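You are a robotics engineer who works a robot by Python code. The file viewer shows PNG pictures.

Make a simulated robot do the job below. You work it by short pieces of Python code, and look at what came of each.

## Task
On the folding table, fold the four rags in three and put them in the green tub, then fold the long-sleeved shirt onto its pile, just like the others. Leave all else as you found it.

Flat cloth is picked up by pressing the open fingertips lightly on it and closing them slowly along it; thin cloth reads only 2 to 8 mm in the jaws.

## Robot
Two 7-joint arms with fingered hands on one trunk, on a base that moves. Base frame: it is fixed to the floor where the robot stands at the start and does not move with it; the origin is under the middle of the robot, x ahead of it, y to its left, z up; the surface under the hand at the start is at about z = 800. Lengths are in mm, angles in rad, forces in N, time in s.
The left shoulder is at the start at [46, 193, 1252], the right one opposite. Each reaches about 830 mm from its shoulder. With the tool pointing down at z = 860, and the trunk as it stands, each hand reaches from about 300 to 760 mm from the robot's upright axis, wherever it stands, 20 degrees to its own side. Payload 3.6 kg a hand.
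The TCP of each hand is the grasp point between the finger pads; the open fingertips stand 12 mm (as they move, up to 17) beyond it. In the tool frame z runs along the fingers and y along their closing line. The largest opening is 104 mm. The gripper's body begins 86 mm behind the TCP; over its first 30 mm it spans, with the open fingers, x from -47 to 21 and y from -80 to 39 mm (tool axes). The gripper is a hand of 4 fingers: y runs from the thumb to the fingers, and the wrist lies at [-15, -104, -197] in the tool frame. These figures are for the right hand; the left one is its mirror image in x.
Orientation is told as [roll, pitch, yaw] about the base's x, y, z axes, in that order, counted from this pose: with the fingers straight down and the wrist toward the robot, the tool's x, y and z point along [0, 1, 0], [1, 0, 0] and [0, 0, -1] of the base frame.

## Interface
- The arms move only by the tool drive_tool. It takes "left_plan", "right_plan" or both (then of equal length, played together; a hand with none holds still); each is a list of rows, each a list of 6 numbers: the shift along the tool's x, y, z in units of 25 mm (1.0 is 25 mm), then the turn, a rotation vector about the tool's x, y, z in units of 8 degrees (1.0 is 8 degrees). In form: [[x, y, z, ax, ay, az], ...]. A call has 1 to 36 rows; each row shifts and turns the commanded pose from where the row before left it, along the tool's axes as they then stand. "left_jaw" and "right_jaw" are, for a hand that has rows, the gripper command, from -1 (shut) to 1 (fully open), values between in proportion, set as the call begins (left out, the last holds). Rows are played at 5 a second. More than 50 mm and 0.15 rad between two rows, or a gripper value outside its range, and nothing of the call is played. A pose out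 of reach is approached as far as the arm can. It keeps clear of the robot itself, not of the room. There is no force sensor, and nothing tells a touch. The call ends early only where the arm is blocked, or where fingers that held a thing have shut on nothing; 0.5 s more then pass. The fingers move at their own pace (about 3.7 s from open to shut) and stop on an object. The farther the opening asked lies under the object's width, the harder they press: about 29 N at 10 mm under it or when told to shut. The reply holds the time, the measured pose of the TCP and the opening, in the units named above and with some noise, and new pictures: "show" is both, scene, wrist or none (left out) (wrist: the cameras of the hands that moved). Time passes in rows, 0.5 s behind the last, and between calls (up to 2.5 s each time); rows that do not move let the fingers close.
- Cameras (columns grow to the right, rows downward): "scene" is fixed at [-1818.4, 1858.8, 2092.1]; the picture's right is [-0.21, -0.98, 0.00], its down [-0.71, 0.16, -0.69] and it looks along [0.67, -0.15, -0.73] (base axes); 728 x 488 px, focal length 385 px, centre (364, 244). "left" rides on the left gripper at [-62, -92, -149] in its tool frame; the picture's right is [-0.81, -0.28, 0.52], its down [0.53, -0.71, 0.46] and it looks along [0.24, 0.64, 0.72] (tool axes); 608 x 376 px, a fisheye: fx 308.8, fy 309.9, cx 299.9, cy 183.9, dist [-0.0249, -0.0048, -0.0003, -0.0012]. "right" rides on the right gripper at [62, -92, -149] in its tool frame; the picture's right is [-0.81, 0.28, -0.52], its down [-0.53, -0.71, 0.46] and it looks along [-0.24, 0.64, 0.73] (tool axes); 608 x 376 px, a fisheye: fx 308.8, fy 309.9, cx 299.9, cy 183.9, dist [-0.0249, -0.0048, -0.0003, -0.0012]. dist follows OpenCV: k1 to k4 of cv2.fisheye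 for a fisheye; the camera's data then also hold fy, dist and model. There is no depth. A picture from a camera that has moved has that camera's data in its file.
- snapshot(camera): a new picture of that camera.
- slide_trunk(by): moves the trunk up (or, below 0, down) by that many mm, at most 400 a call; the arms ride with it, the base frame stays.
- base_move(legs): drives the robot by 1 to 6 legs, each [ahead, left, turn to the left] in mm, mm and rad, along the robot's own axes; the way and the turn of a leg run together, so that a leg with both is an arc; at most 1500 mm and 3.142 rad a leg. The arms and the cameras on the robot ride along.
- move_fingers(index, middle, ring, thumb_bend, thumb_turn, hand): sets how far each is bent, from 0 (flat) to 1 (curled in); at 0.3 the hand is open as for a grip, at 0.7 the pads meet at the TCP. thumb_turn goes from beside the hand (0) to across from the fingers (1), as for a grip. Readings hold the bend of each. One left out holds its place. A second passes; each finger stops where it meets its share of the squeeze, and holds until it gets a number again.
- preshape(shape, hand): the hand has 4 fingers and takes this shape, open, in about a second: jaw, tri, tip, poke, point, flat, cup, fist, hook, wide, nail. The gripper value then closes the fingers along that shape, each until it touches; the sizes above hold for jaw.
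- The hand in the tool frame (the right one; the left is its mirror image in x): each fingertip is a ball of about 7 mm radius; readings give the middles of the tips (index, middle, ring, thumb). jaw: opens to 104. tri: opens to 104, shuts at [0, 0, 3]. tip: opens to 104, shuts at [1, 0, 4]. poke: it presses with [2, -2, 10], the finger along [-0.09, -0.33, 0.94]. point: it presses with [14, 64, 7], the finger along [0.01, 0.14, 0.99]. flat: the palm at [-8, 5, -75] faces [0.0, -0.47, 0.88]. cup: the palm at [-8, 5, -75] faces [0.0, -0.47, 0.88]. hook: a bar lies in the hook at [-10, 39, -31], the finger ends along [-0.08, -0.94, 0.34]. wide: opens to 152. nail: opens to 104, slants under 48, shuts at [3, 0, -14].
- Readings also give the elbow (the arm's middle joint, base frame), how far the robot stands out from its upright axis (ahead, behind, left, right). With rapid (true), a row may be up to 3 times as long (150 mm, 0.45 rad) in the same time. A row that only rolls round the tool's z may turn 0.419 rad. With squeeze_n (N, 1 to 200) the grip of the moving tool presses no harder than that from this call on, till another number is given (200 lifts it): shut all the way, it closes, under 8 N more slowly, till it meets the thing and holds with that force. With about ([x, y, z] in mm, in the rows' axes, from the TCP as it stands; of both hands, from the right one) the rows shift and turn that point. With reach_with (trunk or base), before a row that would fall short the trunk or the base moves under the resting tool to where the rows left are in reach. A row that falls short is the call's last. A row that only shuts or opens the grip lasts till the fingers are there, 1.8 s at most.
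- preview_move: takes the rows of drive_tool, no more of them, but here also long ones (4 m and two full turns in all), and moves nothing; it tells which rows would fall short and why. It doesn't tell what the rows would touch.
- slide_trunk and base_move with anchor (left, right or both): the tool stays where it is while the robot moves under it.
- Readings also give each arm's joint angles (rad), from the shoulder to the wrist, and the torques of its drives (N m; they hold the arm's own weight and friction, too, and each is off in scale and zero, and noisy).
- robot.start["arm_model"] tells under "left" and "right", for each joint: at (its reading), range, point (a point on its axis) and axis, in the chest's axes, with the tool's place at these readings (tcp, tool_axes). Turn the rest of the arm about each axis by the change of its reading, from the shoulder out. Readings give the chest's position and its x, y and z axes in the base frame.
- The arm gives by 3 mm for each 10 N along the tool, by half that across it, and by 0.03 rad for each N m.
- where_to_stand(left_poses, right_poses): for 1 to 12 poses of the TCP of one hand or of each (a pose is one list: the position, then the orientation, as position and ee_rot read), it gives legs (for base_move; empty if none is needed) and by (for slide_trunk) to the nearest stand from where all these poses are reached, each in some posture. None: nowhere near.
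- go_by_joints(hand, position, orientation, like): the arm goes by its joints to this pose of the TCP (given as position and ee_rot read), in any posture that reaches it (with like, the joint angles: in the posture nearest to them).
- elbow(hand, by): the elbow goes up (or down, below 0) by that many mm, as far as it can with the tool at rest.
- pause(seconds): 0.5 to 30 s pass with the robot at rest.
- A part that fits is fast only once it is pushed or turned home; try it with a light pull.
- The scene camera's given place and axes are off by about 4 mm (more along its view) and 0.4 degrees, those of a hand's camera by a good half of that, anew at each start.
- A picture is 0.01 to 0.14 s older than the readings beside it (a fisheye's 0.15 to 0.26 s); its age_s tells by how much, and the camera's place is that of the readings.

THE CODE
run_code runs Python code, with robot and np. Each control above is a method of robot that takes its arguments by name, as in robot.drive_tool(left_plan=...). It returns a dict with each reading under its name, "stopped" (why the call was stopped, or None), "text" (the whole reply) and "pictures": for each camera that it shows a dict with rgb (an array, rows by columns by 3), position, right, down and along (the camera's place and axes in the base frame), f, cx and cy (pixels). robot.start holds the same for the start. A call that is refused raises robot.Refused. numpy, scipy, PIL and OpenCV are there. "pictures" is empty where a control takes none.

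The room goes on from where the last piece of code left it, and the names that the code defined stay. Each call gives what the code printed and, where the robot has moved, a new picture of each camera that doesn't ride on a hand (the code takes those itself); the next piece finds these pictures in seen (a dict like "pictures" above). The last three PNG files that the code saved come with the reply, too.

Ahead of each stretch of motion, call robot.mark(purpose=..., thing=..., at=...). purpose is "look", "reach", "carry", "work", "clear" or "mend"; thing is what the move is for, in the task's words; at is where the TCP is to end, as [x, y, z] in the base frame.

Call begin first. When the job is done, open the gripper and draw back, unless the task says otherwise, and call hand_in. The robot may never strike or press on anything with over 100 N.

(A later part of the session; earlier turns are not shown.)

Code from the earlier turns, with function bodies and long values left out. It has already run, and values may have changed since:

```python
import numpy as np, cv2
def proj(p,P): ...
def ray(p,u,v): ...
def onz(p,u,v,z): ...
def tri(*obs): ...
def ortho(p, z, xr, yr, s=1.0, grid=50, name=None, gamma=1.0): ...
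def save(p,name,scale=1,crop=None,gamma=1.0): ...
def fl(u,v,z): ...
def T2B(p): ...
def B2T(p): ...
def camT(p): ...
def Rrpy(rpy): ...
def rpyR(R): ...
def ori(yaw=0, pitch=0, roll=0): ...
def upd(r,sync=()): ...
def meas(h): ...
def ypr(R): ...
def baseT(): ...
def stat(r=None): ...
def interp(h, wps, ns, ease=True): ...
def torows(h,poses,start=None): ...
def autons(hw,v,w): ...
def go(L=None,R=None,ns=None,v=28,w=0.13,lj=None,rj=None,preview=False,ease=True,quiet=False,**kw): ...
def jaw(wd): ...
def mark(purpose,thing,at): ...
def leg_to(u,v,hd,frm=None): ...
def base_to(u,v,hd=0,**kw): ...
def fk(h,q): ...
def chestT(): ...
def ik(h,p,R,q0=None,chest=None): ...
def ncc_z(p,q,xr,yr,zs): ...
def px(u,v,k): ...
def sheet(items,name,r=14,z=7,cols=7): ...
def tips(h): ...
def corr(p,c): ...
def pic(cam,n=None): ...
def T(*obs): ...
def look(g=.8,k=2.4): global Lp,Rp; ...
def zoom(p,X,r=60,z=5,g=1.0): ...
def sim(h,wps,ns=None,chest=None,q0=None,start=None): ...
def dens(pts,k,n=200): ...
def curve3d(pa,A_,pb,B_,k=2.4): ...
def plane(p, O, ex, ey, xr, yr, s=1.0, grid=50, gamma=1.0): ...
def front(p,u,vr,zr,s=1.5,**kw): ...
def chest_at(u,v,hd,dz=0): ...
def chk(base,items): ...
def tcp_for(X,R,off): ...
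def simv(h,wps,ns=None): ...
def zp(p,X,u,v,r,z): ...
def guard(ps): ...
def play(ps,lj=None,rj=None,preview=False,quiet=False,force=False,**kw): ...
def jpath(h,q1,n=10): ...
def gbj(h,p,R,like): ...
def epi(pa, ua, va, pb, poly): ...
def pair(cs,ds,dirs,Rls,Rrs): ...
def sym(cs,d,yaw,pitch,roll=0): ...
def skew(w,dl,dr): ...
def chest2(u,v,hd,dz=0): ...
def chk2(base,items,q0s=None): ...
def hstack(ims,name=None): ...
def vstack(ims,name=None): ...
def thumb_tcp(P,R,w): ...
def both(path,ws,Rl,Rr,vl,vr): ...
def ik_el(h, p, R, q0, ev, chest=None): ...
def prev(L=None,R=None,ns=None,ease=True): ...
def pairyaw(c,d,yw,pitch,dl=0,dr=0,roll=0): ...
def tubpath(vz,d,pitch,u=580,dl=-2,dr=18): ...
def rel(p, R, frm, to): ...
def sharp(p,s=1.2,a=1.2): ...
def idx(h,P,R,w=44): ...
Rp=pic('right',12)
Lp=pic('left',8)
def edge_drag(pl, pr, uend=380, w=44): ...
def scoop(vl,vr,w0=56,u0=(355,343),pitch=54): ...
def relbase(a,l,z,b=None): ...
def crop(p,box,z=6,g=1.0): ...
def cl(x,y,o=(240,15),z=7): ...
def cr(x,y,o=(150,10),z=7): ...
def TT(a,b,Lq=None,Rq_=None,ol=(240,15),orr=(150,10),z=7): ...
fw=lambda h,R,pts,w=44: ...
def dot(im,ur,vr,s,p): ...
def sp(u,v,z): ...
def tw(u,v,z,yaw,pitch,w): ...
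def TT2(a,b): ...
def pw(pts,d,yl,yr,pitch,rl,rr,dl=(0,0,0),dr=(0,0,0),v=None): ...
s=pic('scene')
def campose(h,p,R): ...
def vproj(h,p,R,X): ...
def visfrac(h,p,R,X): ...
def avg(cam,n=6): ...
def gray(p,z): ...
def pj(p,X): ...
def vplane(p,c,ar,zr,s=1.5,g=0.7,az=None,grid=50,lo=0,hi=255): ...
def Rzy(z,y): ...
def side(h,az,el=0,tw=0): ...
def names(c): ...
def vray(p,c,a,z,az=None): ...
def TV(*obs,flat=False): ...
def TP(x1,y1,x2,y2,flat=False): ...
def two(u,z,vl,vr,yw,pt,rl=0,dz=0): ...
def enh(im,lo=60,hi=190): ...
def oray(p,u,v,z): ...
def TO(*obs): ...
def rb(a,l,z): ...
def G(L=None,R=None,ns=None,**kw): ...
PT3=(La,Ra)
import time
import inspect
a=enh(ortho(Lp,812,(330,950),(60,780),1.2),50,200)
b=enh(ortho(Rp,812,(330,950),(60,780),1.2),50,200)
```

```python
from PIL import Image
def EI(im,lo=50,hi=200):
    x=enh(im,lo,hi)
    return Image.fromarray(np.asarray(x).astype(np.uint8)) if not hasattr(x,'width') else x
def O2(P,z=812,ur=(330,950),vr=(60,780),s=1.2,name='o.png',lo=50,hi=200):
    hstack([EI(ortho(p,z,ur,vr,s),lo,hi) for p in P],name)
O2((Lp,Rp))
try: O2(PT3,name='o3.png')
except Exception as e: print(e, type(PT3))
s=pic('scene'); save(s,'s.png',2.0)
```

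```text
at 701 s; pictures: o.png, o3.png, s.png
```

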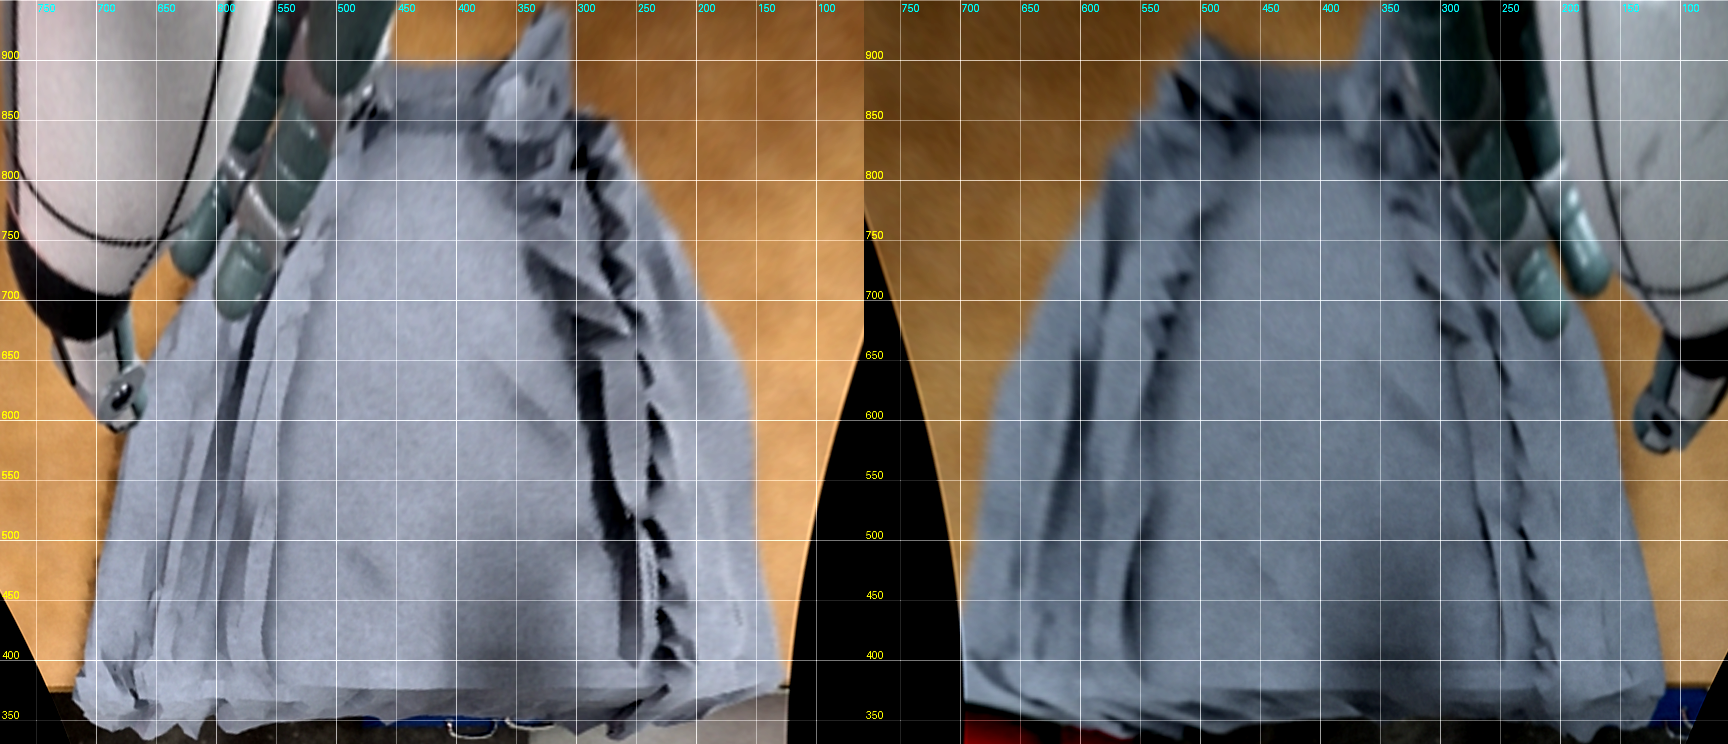

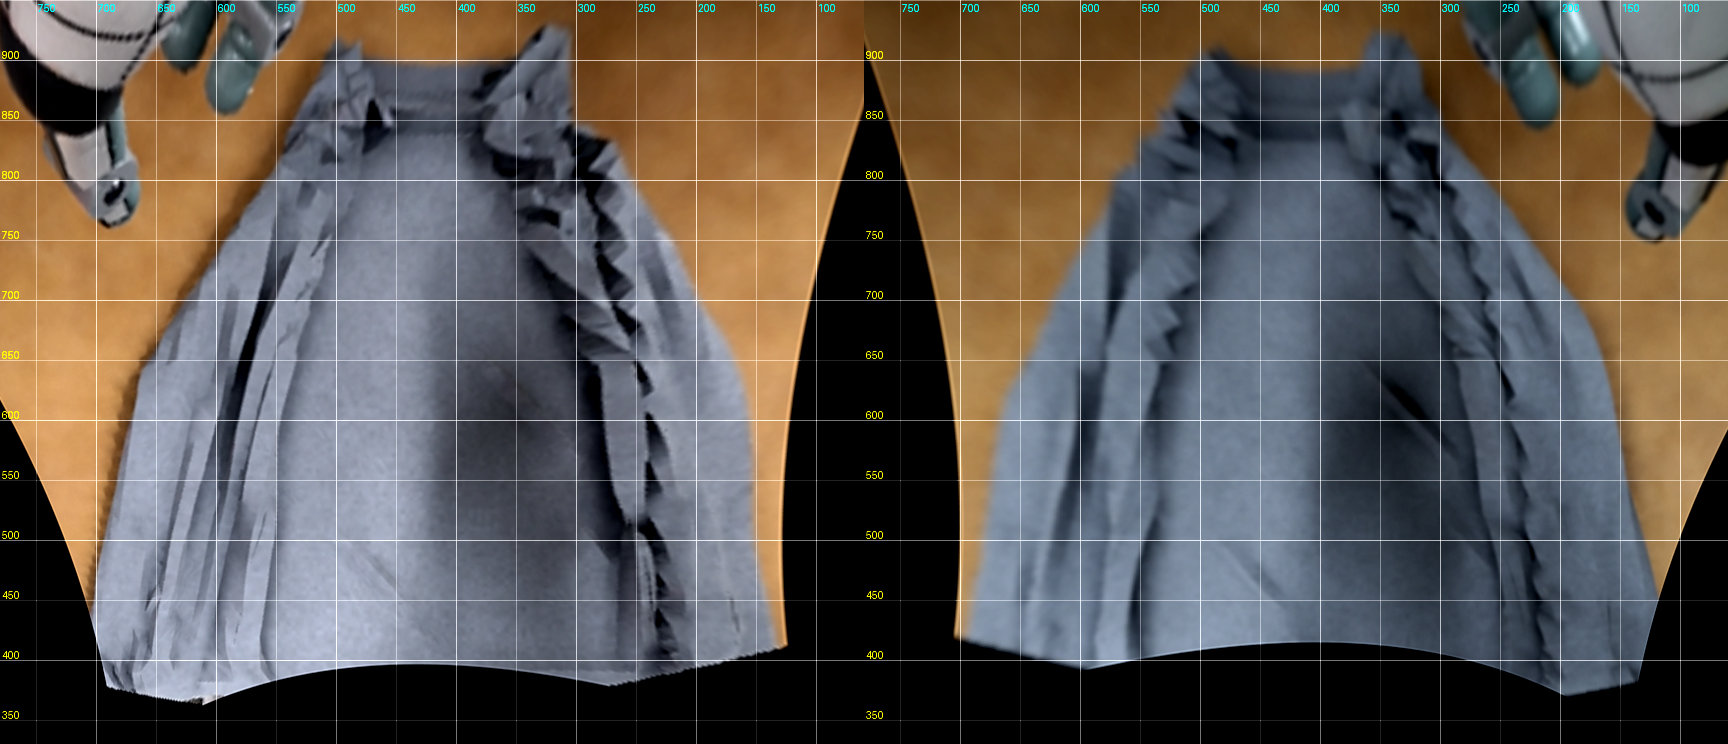

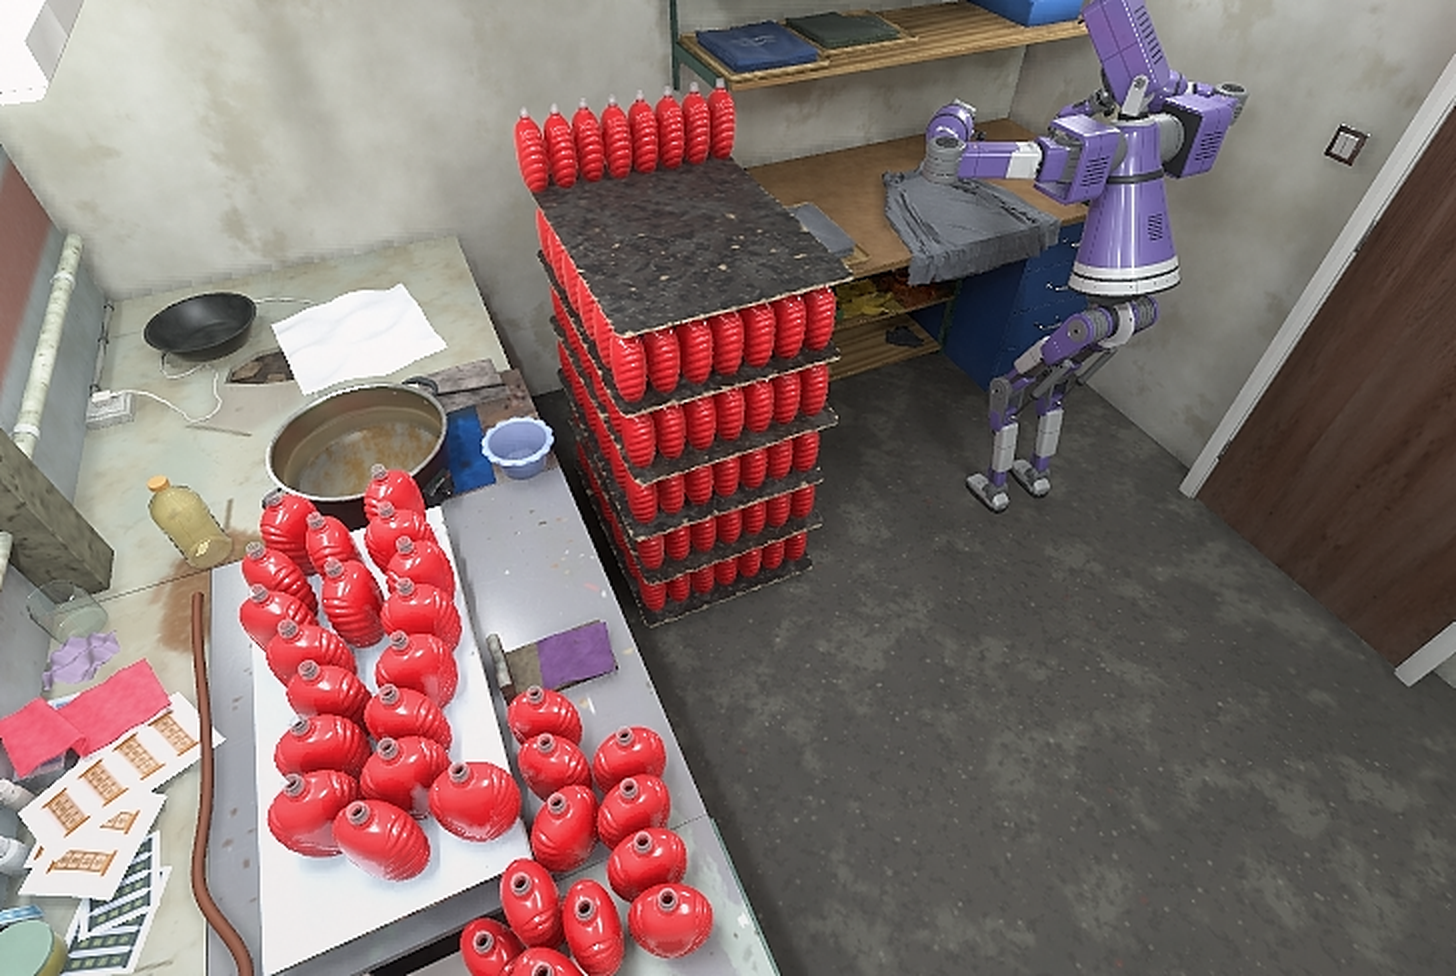

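```python
mark('reach','long-sleeved shirt (left sleeve)',(425,685,815))
base_to(30,500,np.radians(15))
stat()
Lw=[((427,700,900),ori(-58,0,0)),((425,688,862),ori(-60,0,0))]
Rw=[((600,560,950),ori(62,0,0)),((635,644,862),ori(65,0,0))]
print(prev(L=Lw,R=Rw))
```

```text
left [ 435.2  843.  1061. ] ypr [-25.7   2.1  10. ] err [0. 0. 0.] w 29.4 elbow [  71. 1011. 1249.] q [ 1.87  1.27 -1.52  2.11  1.28 -0.94  0.18]
right [ 549.9  398.1 1060.9] ypr [ 54.5   1.9 -10.1] err [0. 0. 0.] w 32.1 elbow [ 313.   76. 1247.] q [ 1.83  1.27 -1.48  2.12  1.28 -0.95  0.18]
t 702.6 base [3.01600e+01 5.03128e+02 2.48000e-01] chest [  57.  508. 1259.]
left [ 435.2  843.  1061. ] ypr [-25.7   2.1  10. ] err [0. 0. 0.] w 29.4 elbow [  71. 1011. 1249.] q [ 1.87  1.27 -1.52  2.11  1.28 -0.94  0.18]
right [ 549.9  398.1 1060.9] ypr [ 54.5   1.9 -10.1] err [0. 0. 0.] w 32.1 elbow [ 313.   76. 1247.] q [ 1.83  1.27 -1.48  2.12  1.28 -0.95  0.18]
t 702.6 base [3.01600e+01 5.03128e+02 2.48000e-01] chest [  57.  508. 1259.]
Traceback (most recent call last):
  File "code290", line 6, in <module>
    print(prev(L=Lw,R=Rw))
          ~~~~^^^^^^^^^^^
  File "code118", line 3, in prev
    rows={h+'_plan':torows(h,interp(h,x,ns,ease)) for h,x in hw.items()}
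                             ~~~~~~^^^^^^^^^^^^^
ValueError: cannot convert float NaN to integer
at 703 s; pictures: scene
```

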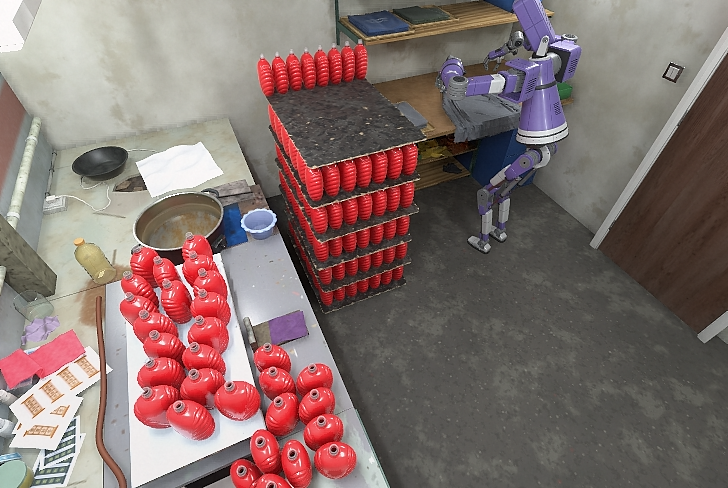

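```python
G(L=Lw,R=Rw,ns=[8,4],lj=jaw(44),rj=jaw(44))
look()
O2((Lp,Rp),812,(330,800),(480,800),2.2)
print(tips('left')); print(tips('right'))
```

```text
left [425.1 688.8 861.4] ypr [-59.8  -0.2  -0.1] err [ 0.1  0.8 -0.6] w 42.1 elbow [ 178.  959. 1162.] q [ 1.52  0.84 -1.7   1.81  1.46 -0.63 -0.41]
right [635.1 644.8 862. ] ypr [65.1 -0.1 -0.1] err [ 0.1  0.8 -0. ] w 44.6 elbow [ 416.  339. 1138.] q [ 1.52  0.29 -1.5   0.94  1.48 -0.7  -0.32]
t 705.5 base [3.02970e+01 5.03305e+02 2.48000e-01] chest [  58.  509. 1260.]
[[434.63774062 660.33612967 857.22402672]
 [449.02258831 668.81916109 856.99092819]
 [464.45736179 677.89932531 860.65540433]
 [410.28505138 714.53979576 857.78892392]]
[[641.68576277 673.44589929 857.73021687]
 [657.4049295  666.69755604 858.16341518]
 [673.90528612 660.69538178 861.49540189]
 [622.18317564 617.45412467 859.26001116]]
at 705 s; pictures: scene, l.png, r.png, o.png
```

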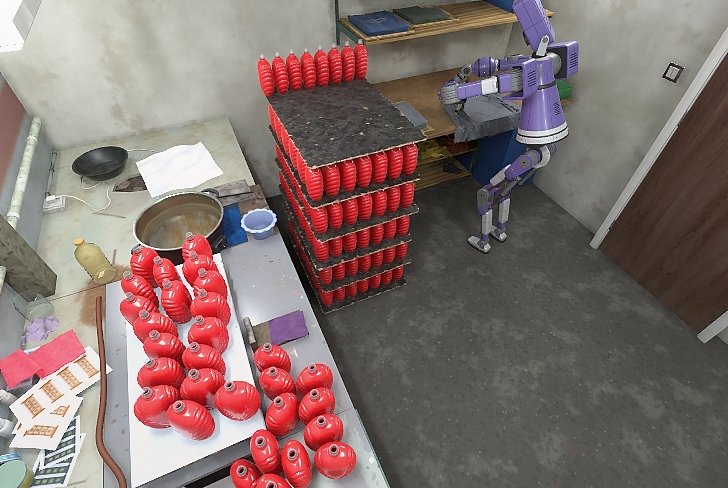

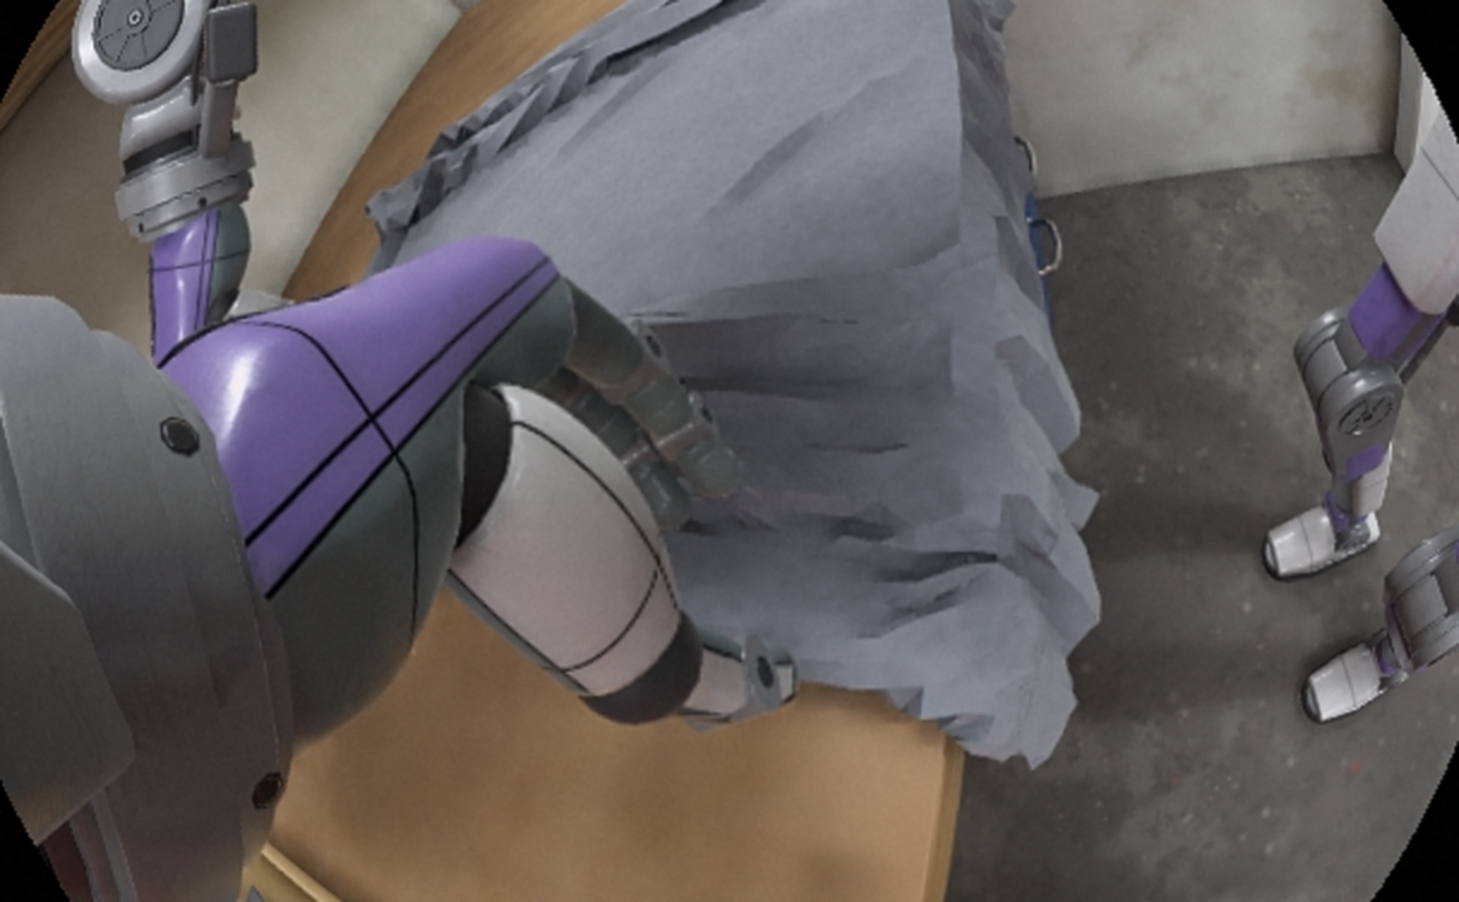

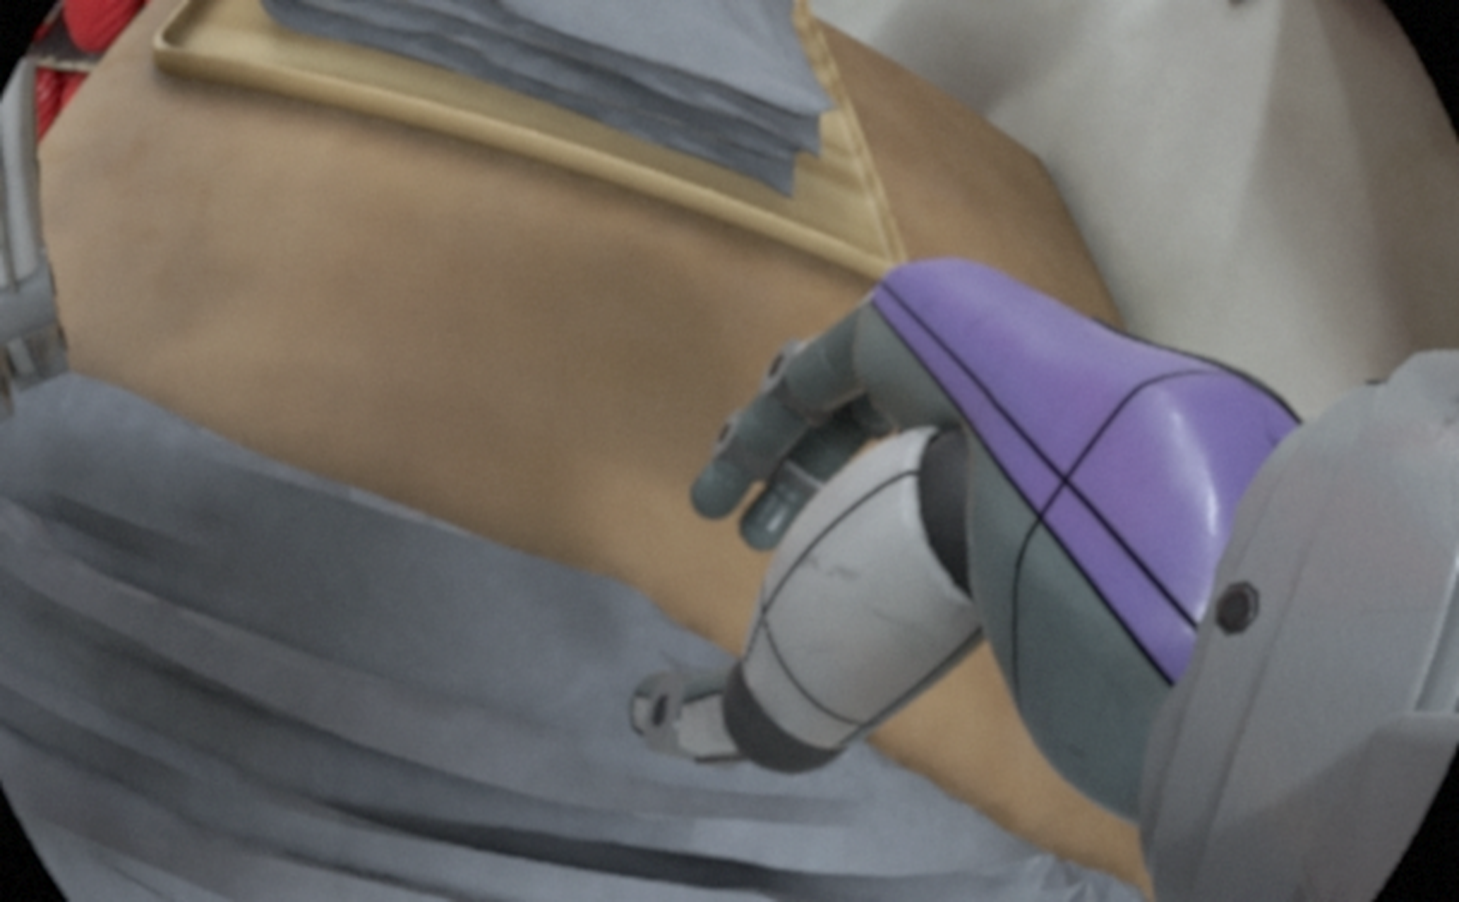

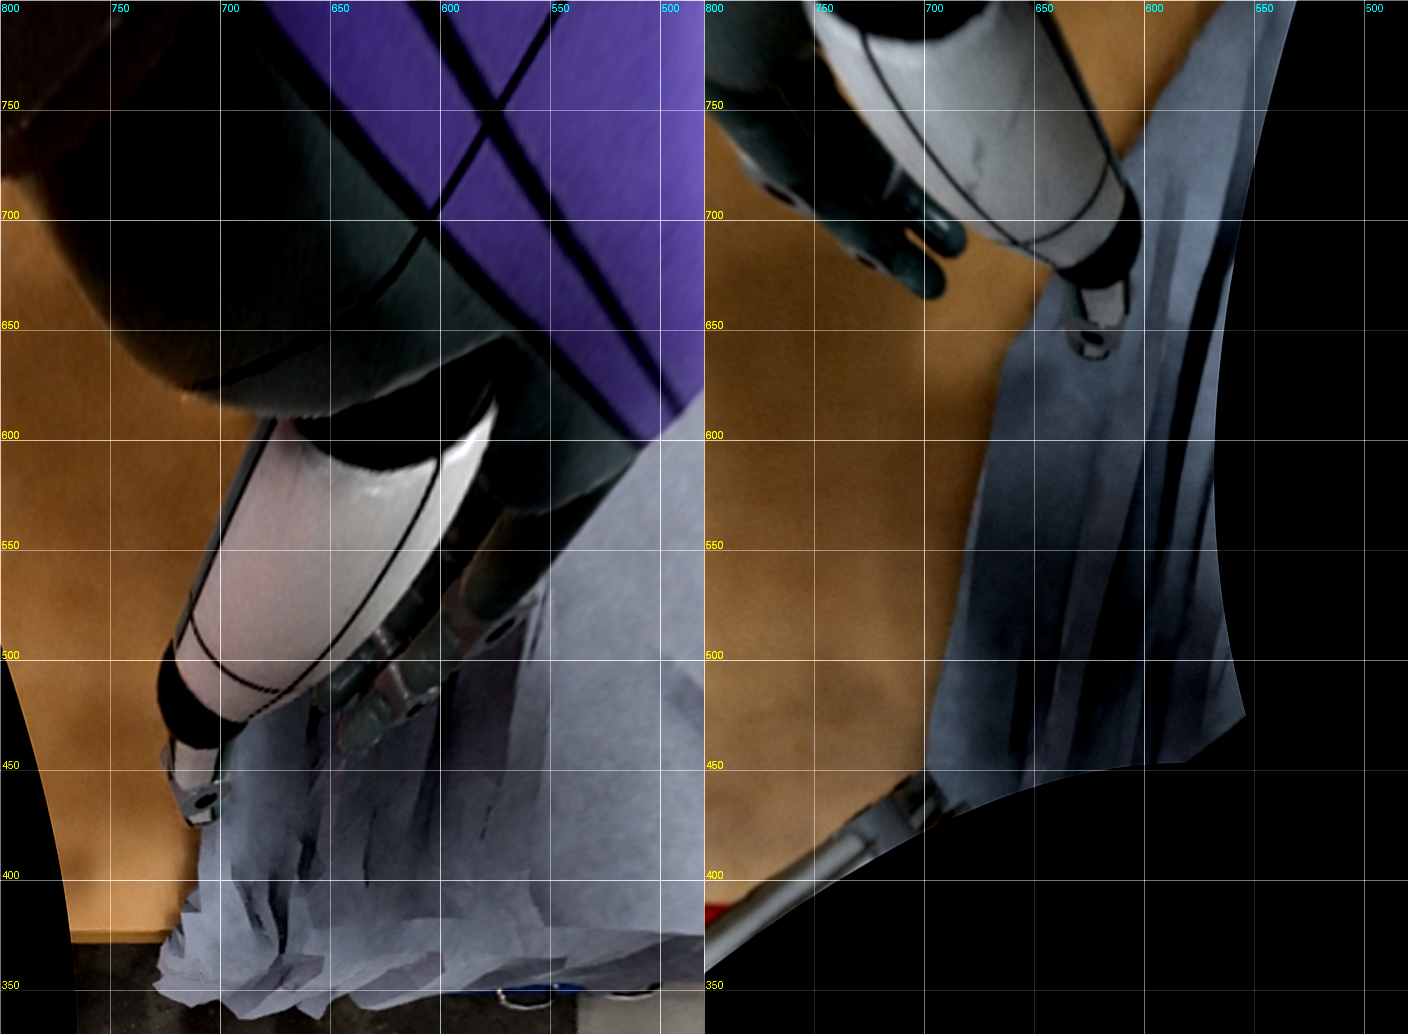

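```python
G(L=[((428,695,819),ori(-60,0,0))],R=[((634,646,819),ori(65,0,0))],ns=[4],quiet=True)
G(L=[((428,695,813.5),ori(-60,0,0)),((428,695,813.5),ori(-60,0,0))],R=[((634,646,813.5),ori(65,0,0)),((634,646,813.5),ori(65,0,0))],ns=[3,5],lj=-1,rj=-1,squeeze_n=20,ease=False)
look()
```

```text
left [428.5 694.9 814.5] ypr [-59.8   0.2   0.1] err [ 0.5 -0.1  1. ] w 0.0 elbow [ 179.  948. 1138.] q [ 1.42  0.79 -1.69  1.68  1.5  -0.56 -0.54]
right [633.5 646.4 815.2] ypr [65.  -0.1 -0.1] err [-0.5  0.4  1.7] w 6.8 elbow [ 403.  363. 1113.] q [ 1.43  0.21 -1.45  0.76  1.52 -0.65 -0.48]
t 708.7 base [3.02970e+01 5.03305e+02 2.50000e-01] chest [  57.  508. 1260.]
at 709 s; pictures: scene, l.png, r.png
```

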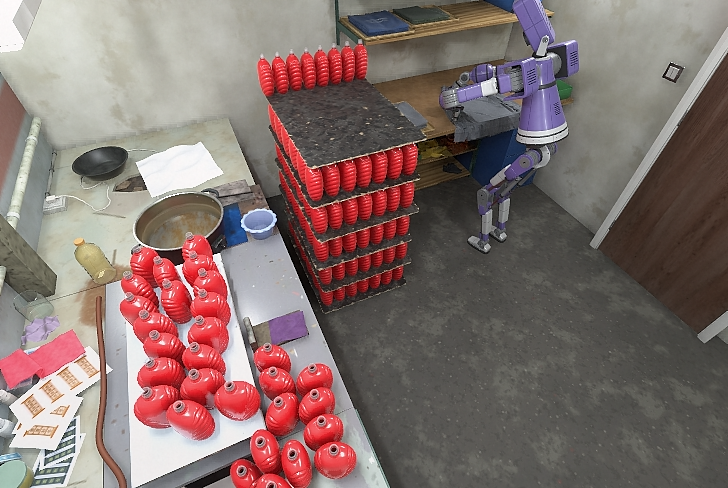

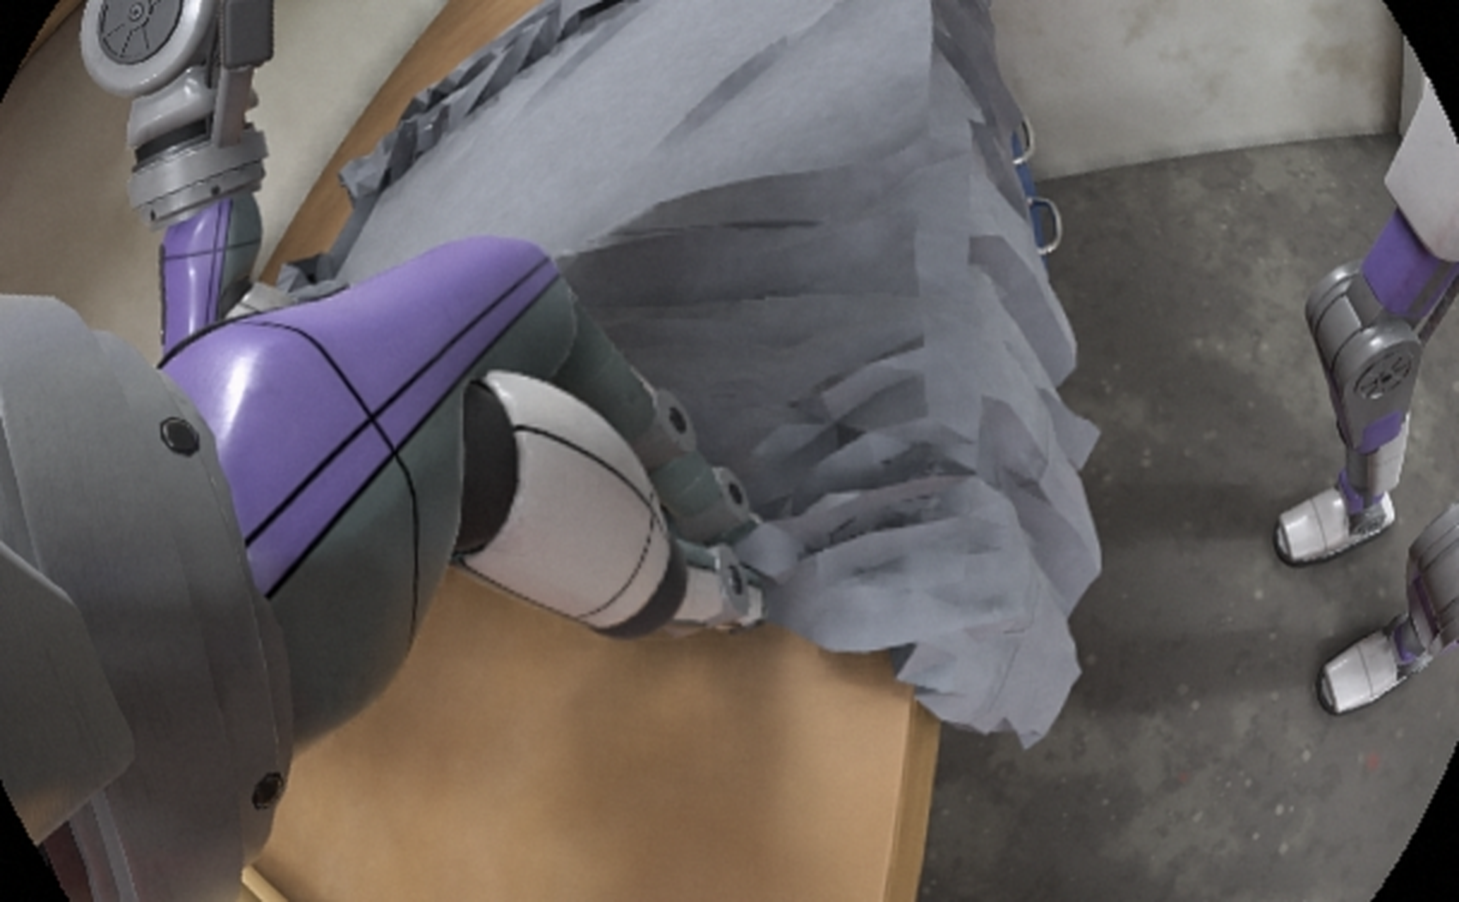

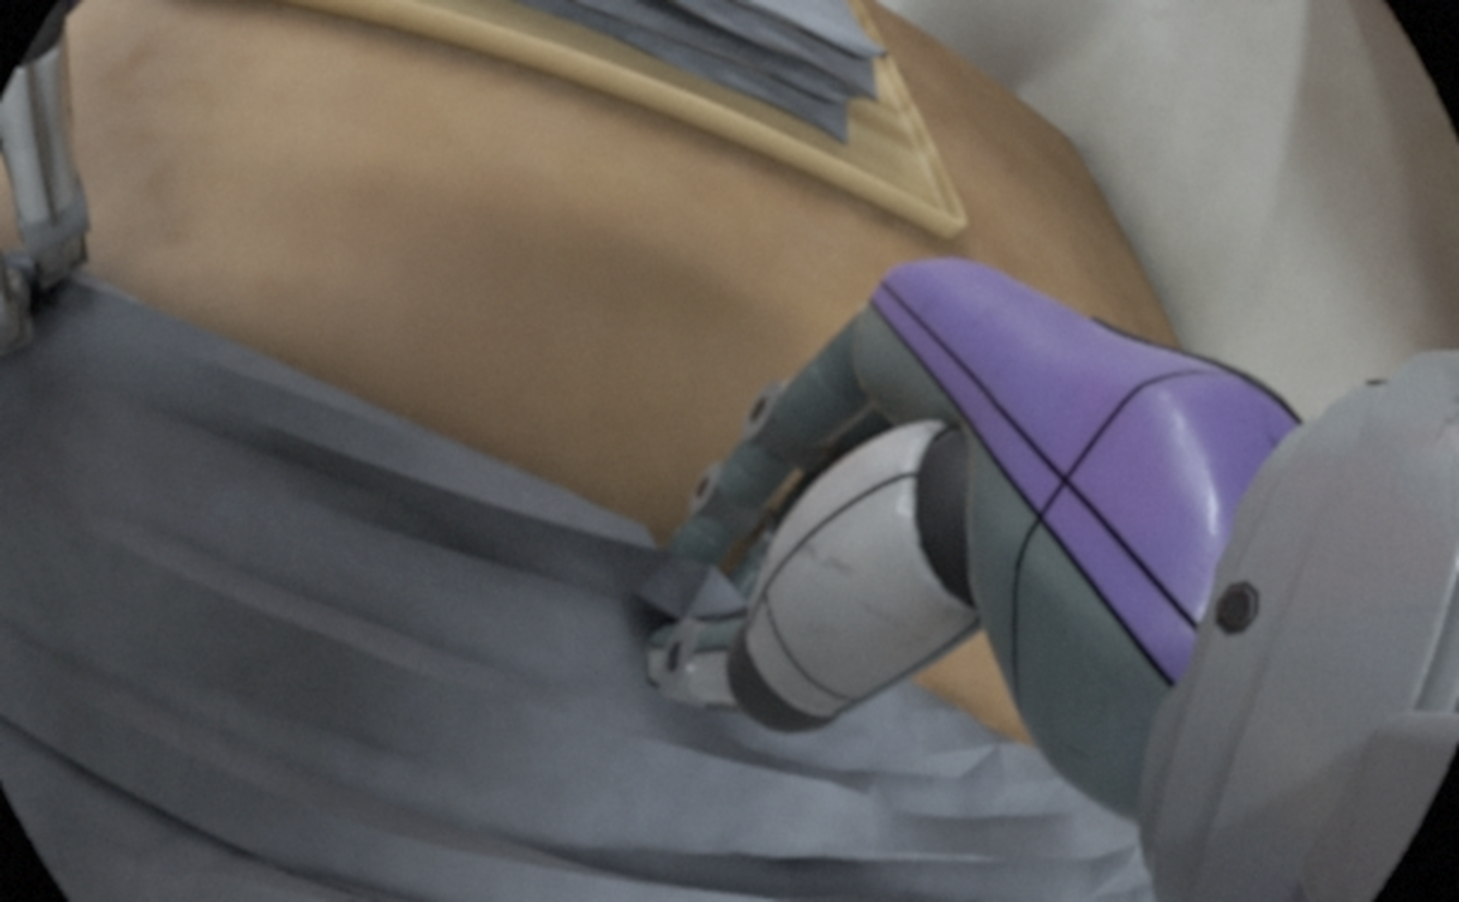

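```python
mark('work','long-sleeved shirt (fold left sleeve in)',(420,420,845))
Lw=[((424,680,865),ori(-60,0,0)),((414,615,915),ori(-57,2,0)),((410,540,925),ori(-54,4,0))]
Rw=[((631,634,862),ori(64,0,0)),((624,575,910),ori(61,2,0)),((620,505,922),ori(57,4,0))]
G(L=Lw,R=Rw,ns=[4,4,4])
look()
save(pic('scene'),'s.png',5,crop=(400,40,600,170))
```

```text
left [410.  540.5 924.9] ypr [-54.2   4.   -0.1] err [ 0.   0.5 -0.1] w 0.0 elbow [ 235.  908. 1143.] q [ 1.5   0.59 -1.6   2.06  0.9  -0.83  0.4 ]
right [620.4 505.6 922.1] ypr [57.3  4.1 -0.1] err [0.4 0.6 0.1] w 0.0 elbow [ 391.  180. 1177.] q [ 1.57  0.83 -1.52  1.54  1.36 -0.65 -0.02]
t 712.2 base [3.02970e+01 5.03305e+02 2.50000e-01] chest [  58.  509. 1259.]
at 713 s; pictures: scene, l.png, r.png, s.png
```

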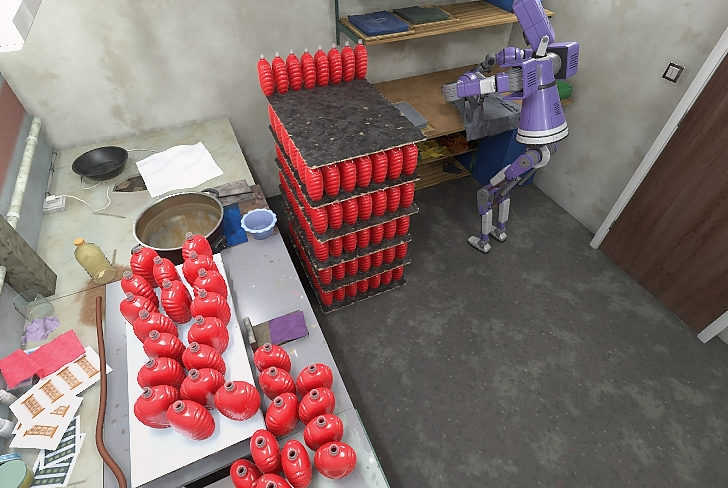

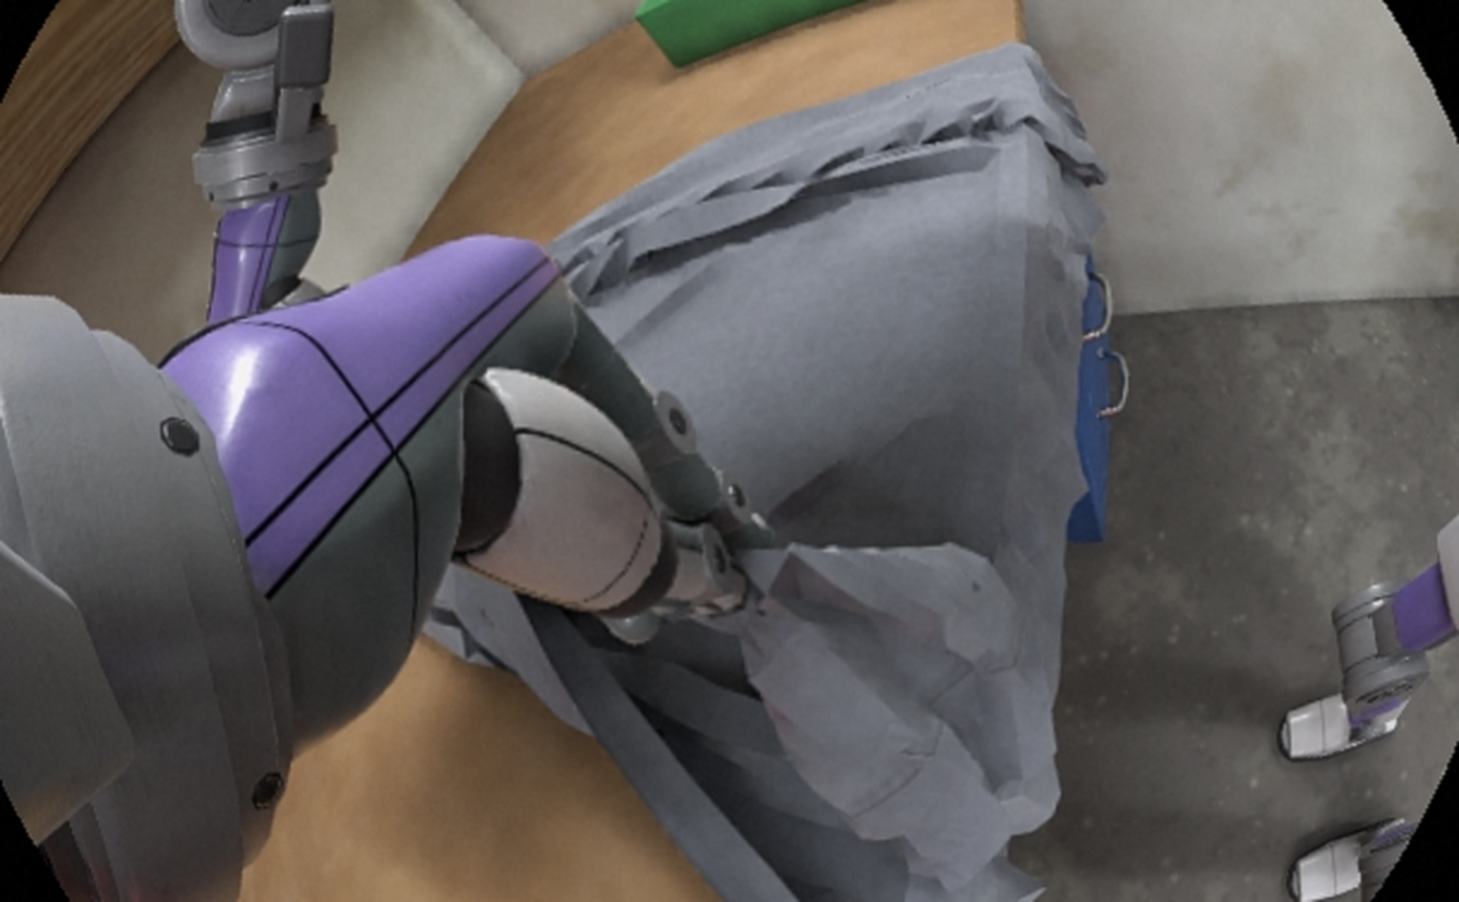

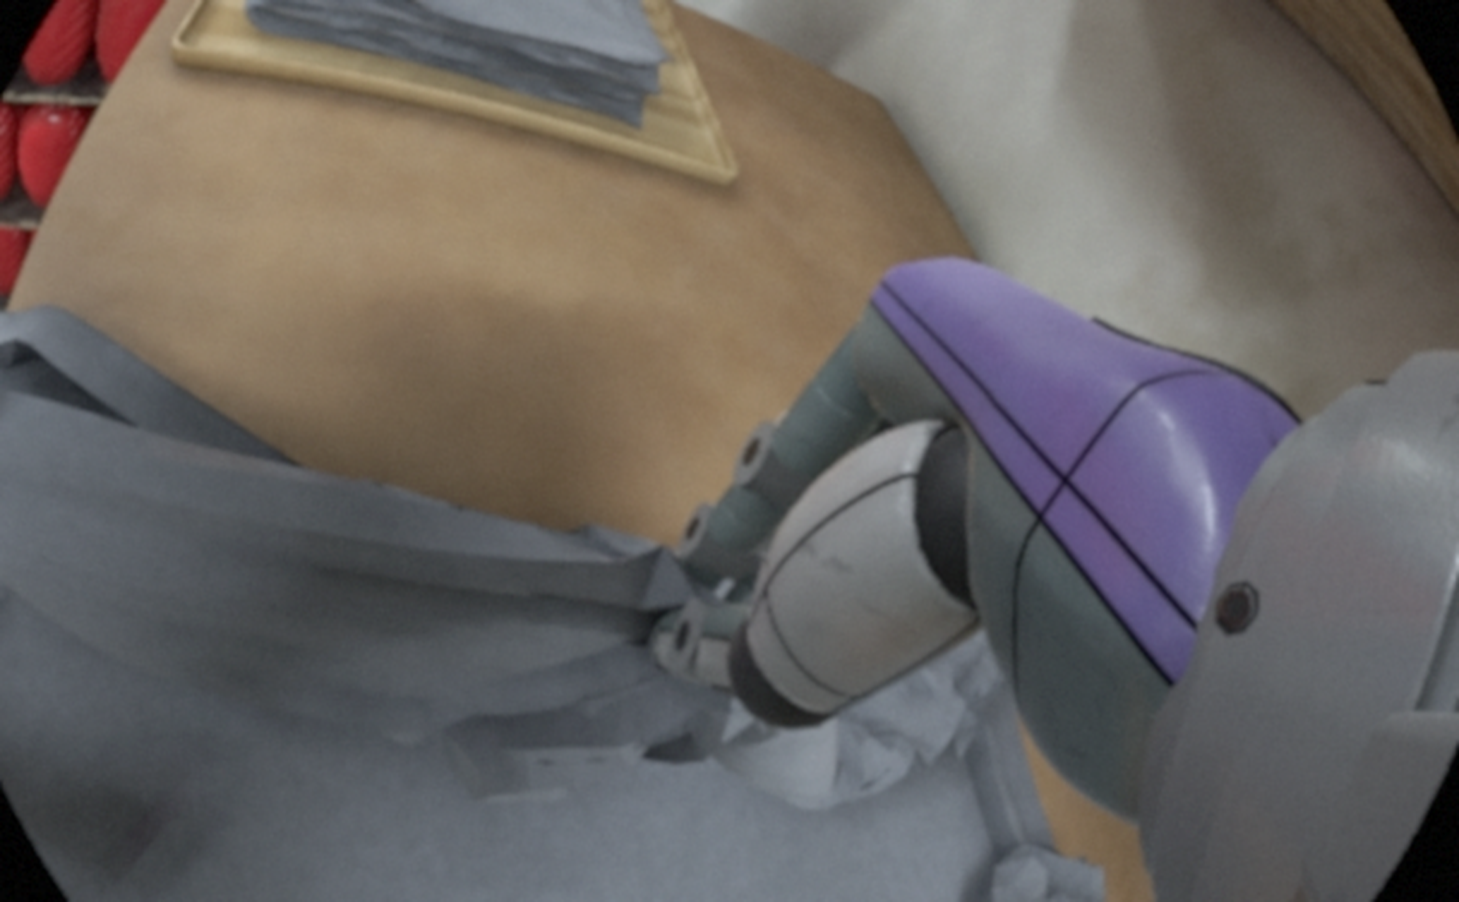

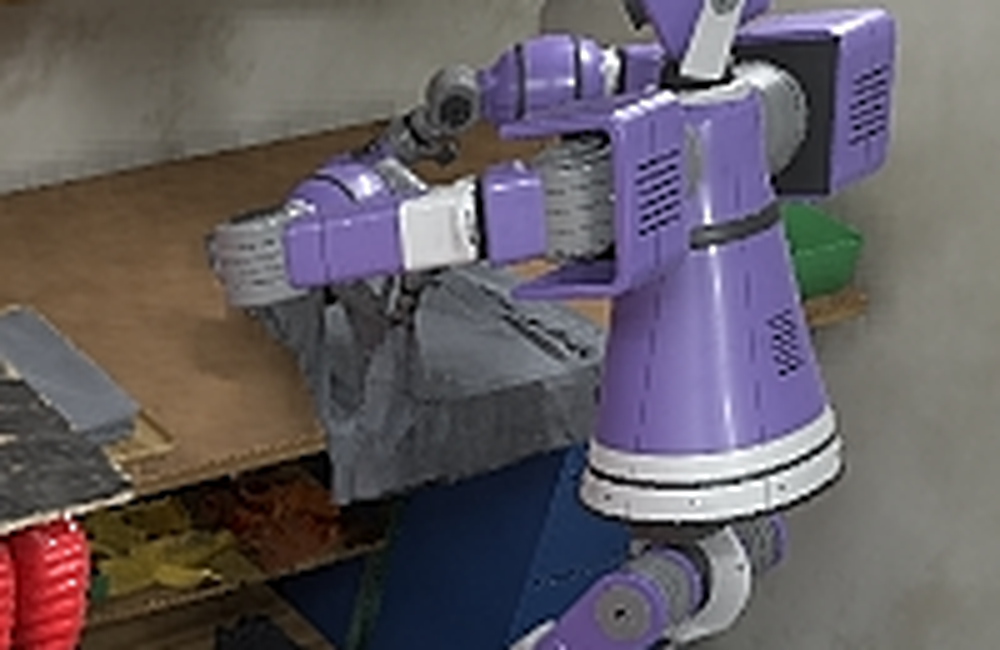

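```python
O2((Lp,Rp),806,(300,950),(300,760),1.6,lo=30,hi=170)
```

```text
at 713 s; pictures: o.png
```

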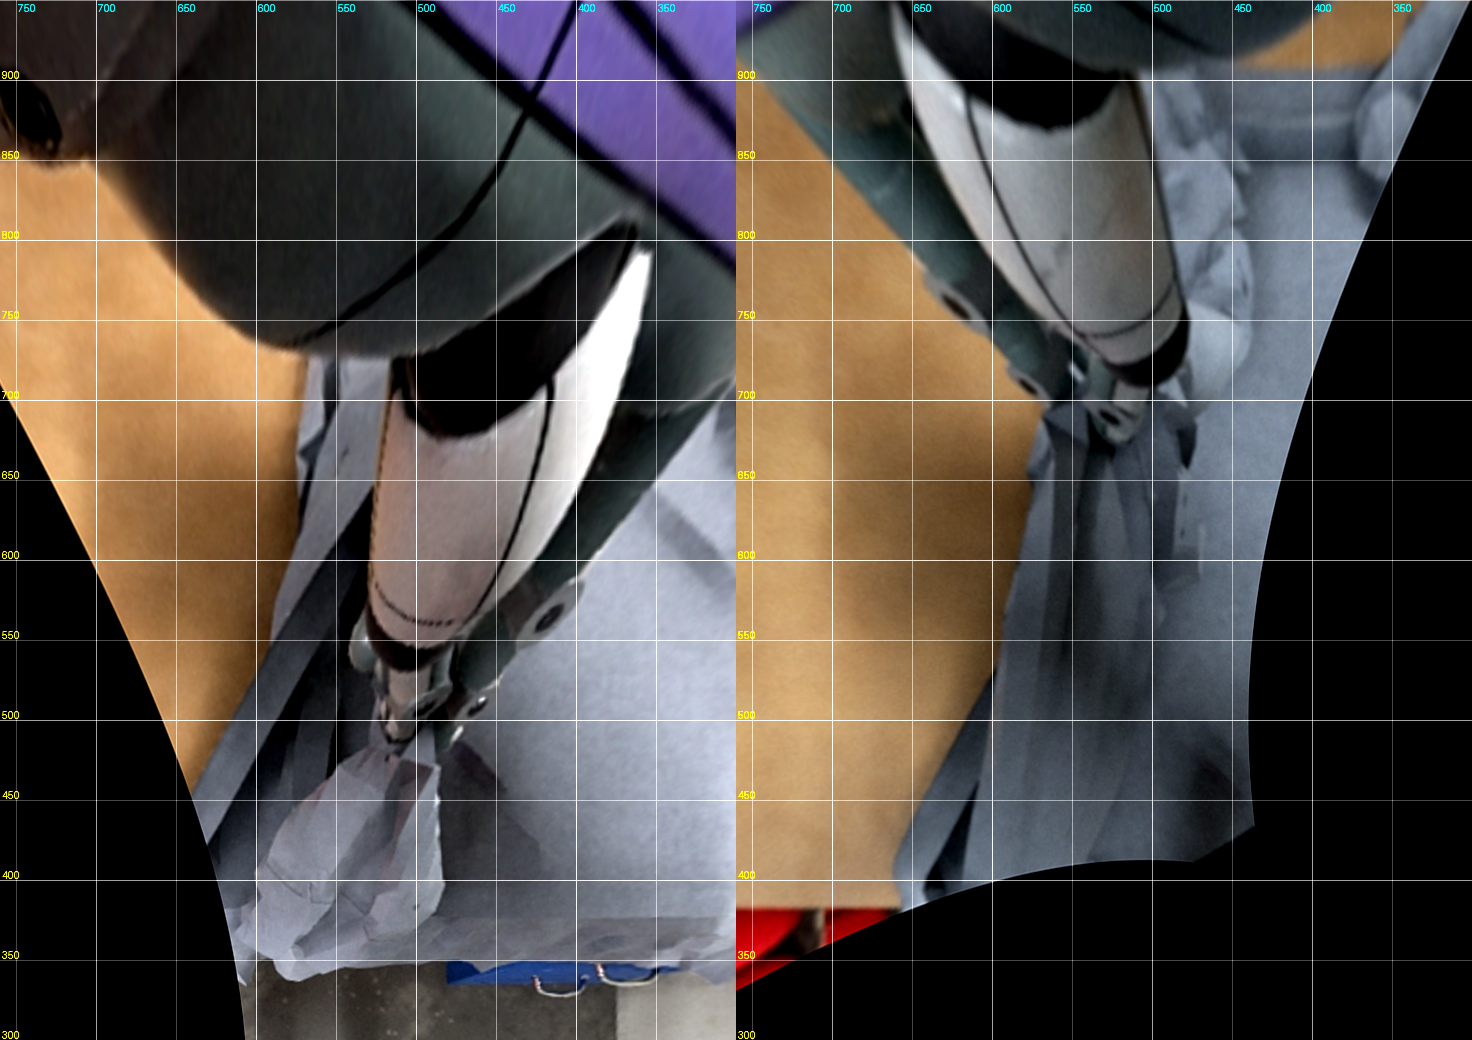

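```python
Lw=[((410,475,905),ori(-52,5,0)),((412,425,858),ori(-50,5,0))]
Rw=[((620,445,900),ori(54,5,0)),((622,408,858),ori(50,5,0))]
G(L=Lw,R=Rw,ns=[4,4])
look()
O2((Lp,Rp),806,(300,950),(300,760),1.6,lo=30,hi=170)
```

```text
left [411.9 426.2 858.1] ypr [-49.9   4.8  -0.1] err [-0.1  1.2  0.1] w 0.0 elbow [ 261.  803. 1073.] q [ 1.29  0.22 -1.62  1.81  0.54 -0.91  0.63]
right [621.9 408.9 858.3] ypr [49.9  5.   0.2] err [-0.1  0.9  0.3] w 0.0 elbow [ 354.  134. 1163.] q [ 1.42  0.99 -1.54  1.5   1.42 -0.45 -0.13]
t 714.9 base [3.02970e+01 5.03305e+02 2.48000e-01] chest [  57.  509. 1260.]
at 715 s; pictures: scene, l.png, r.png, o.png
```

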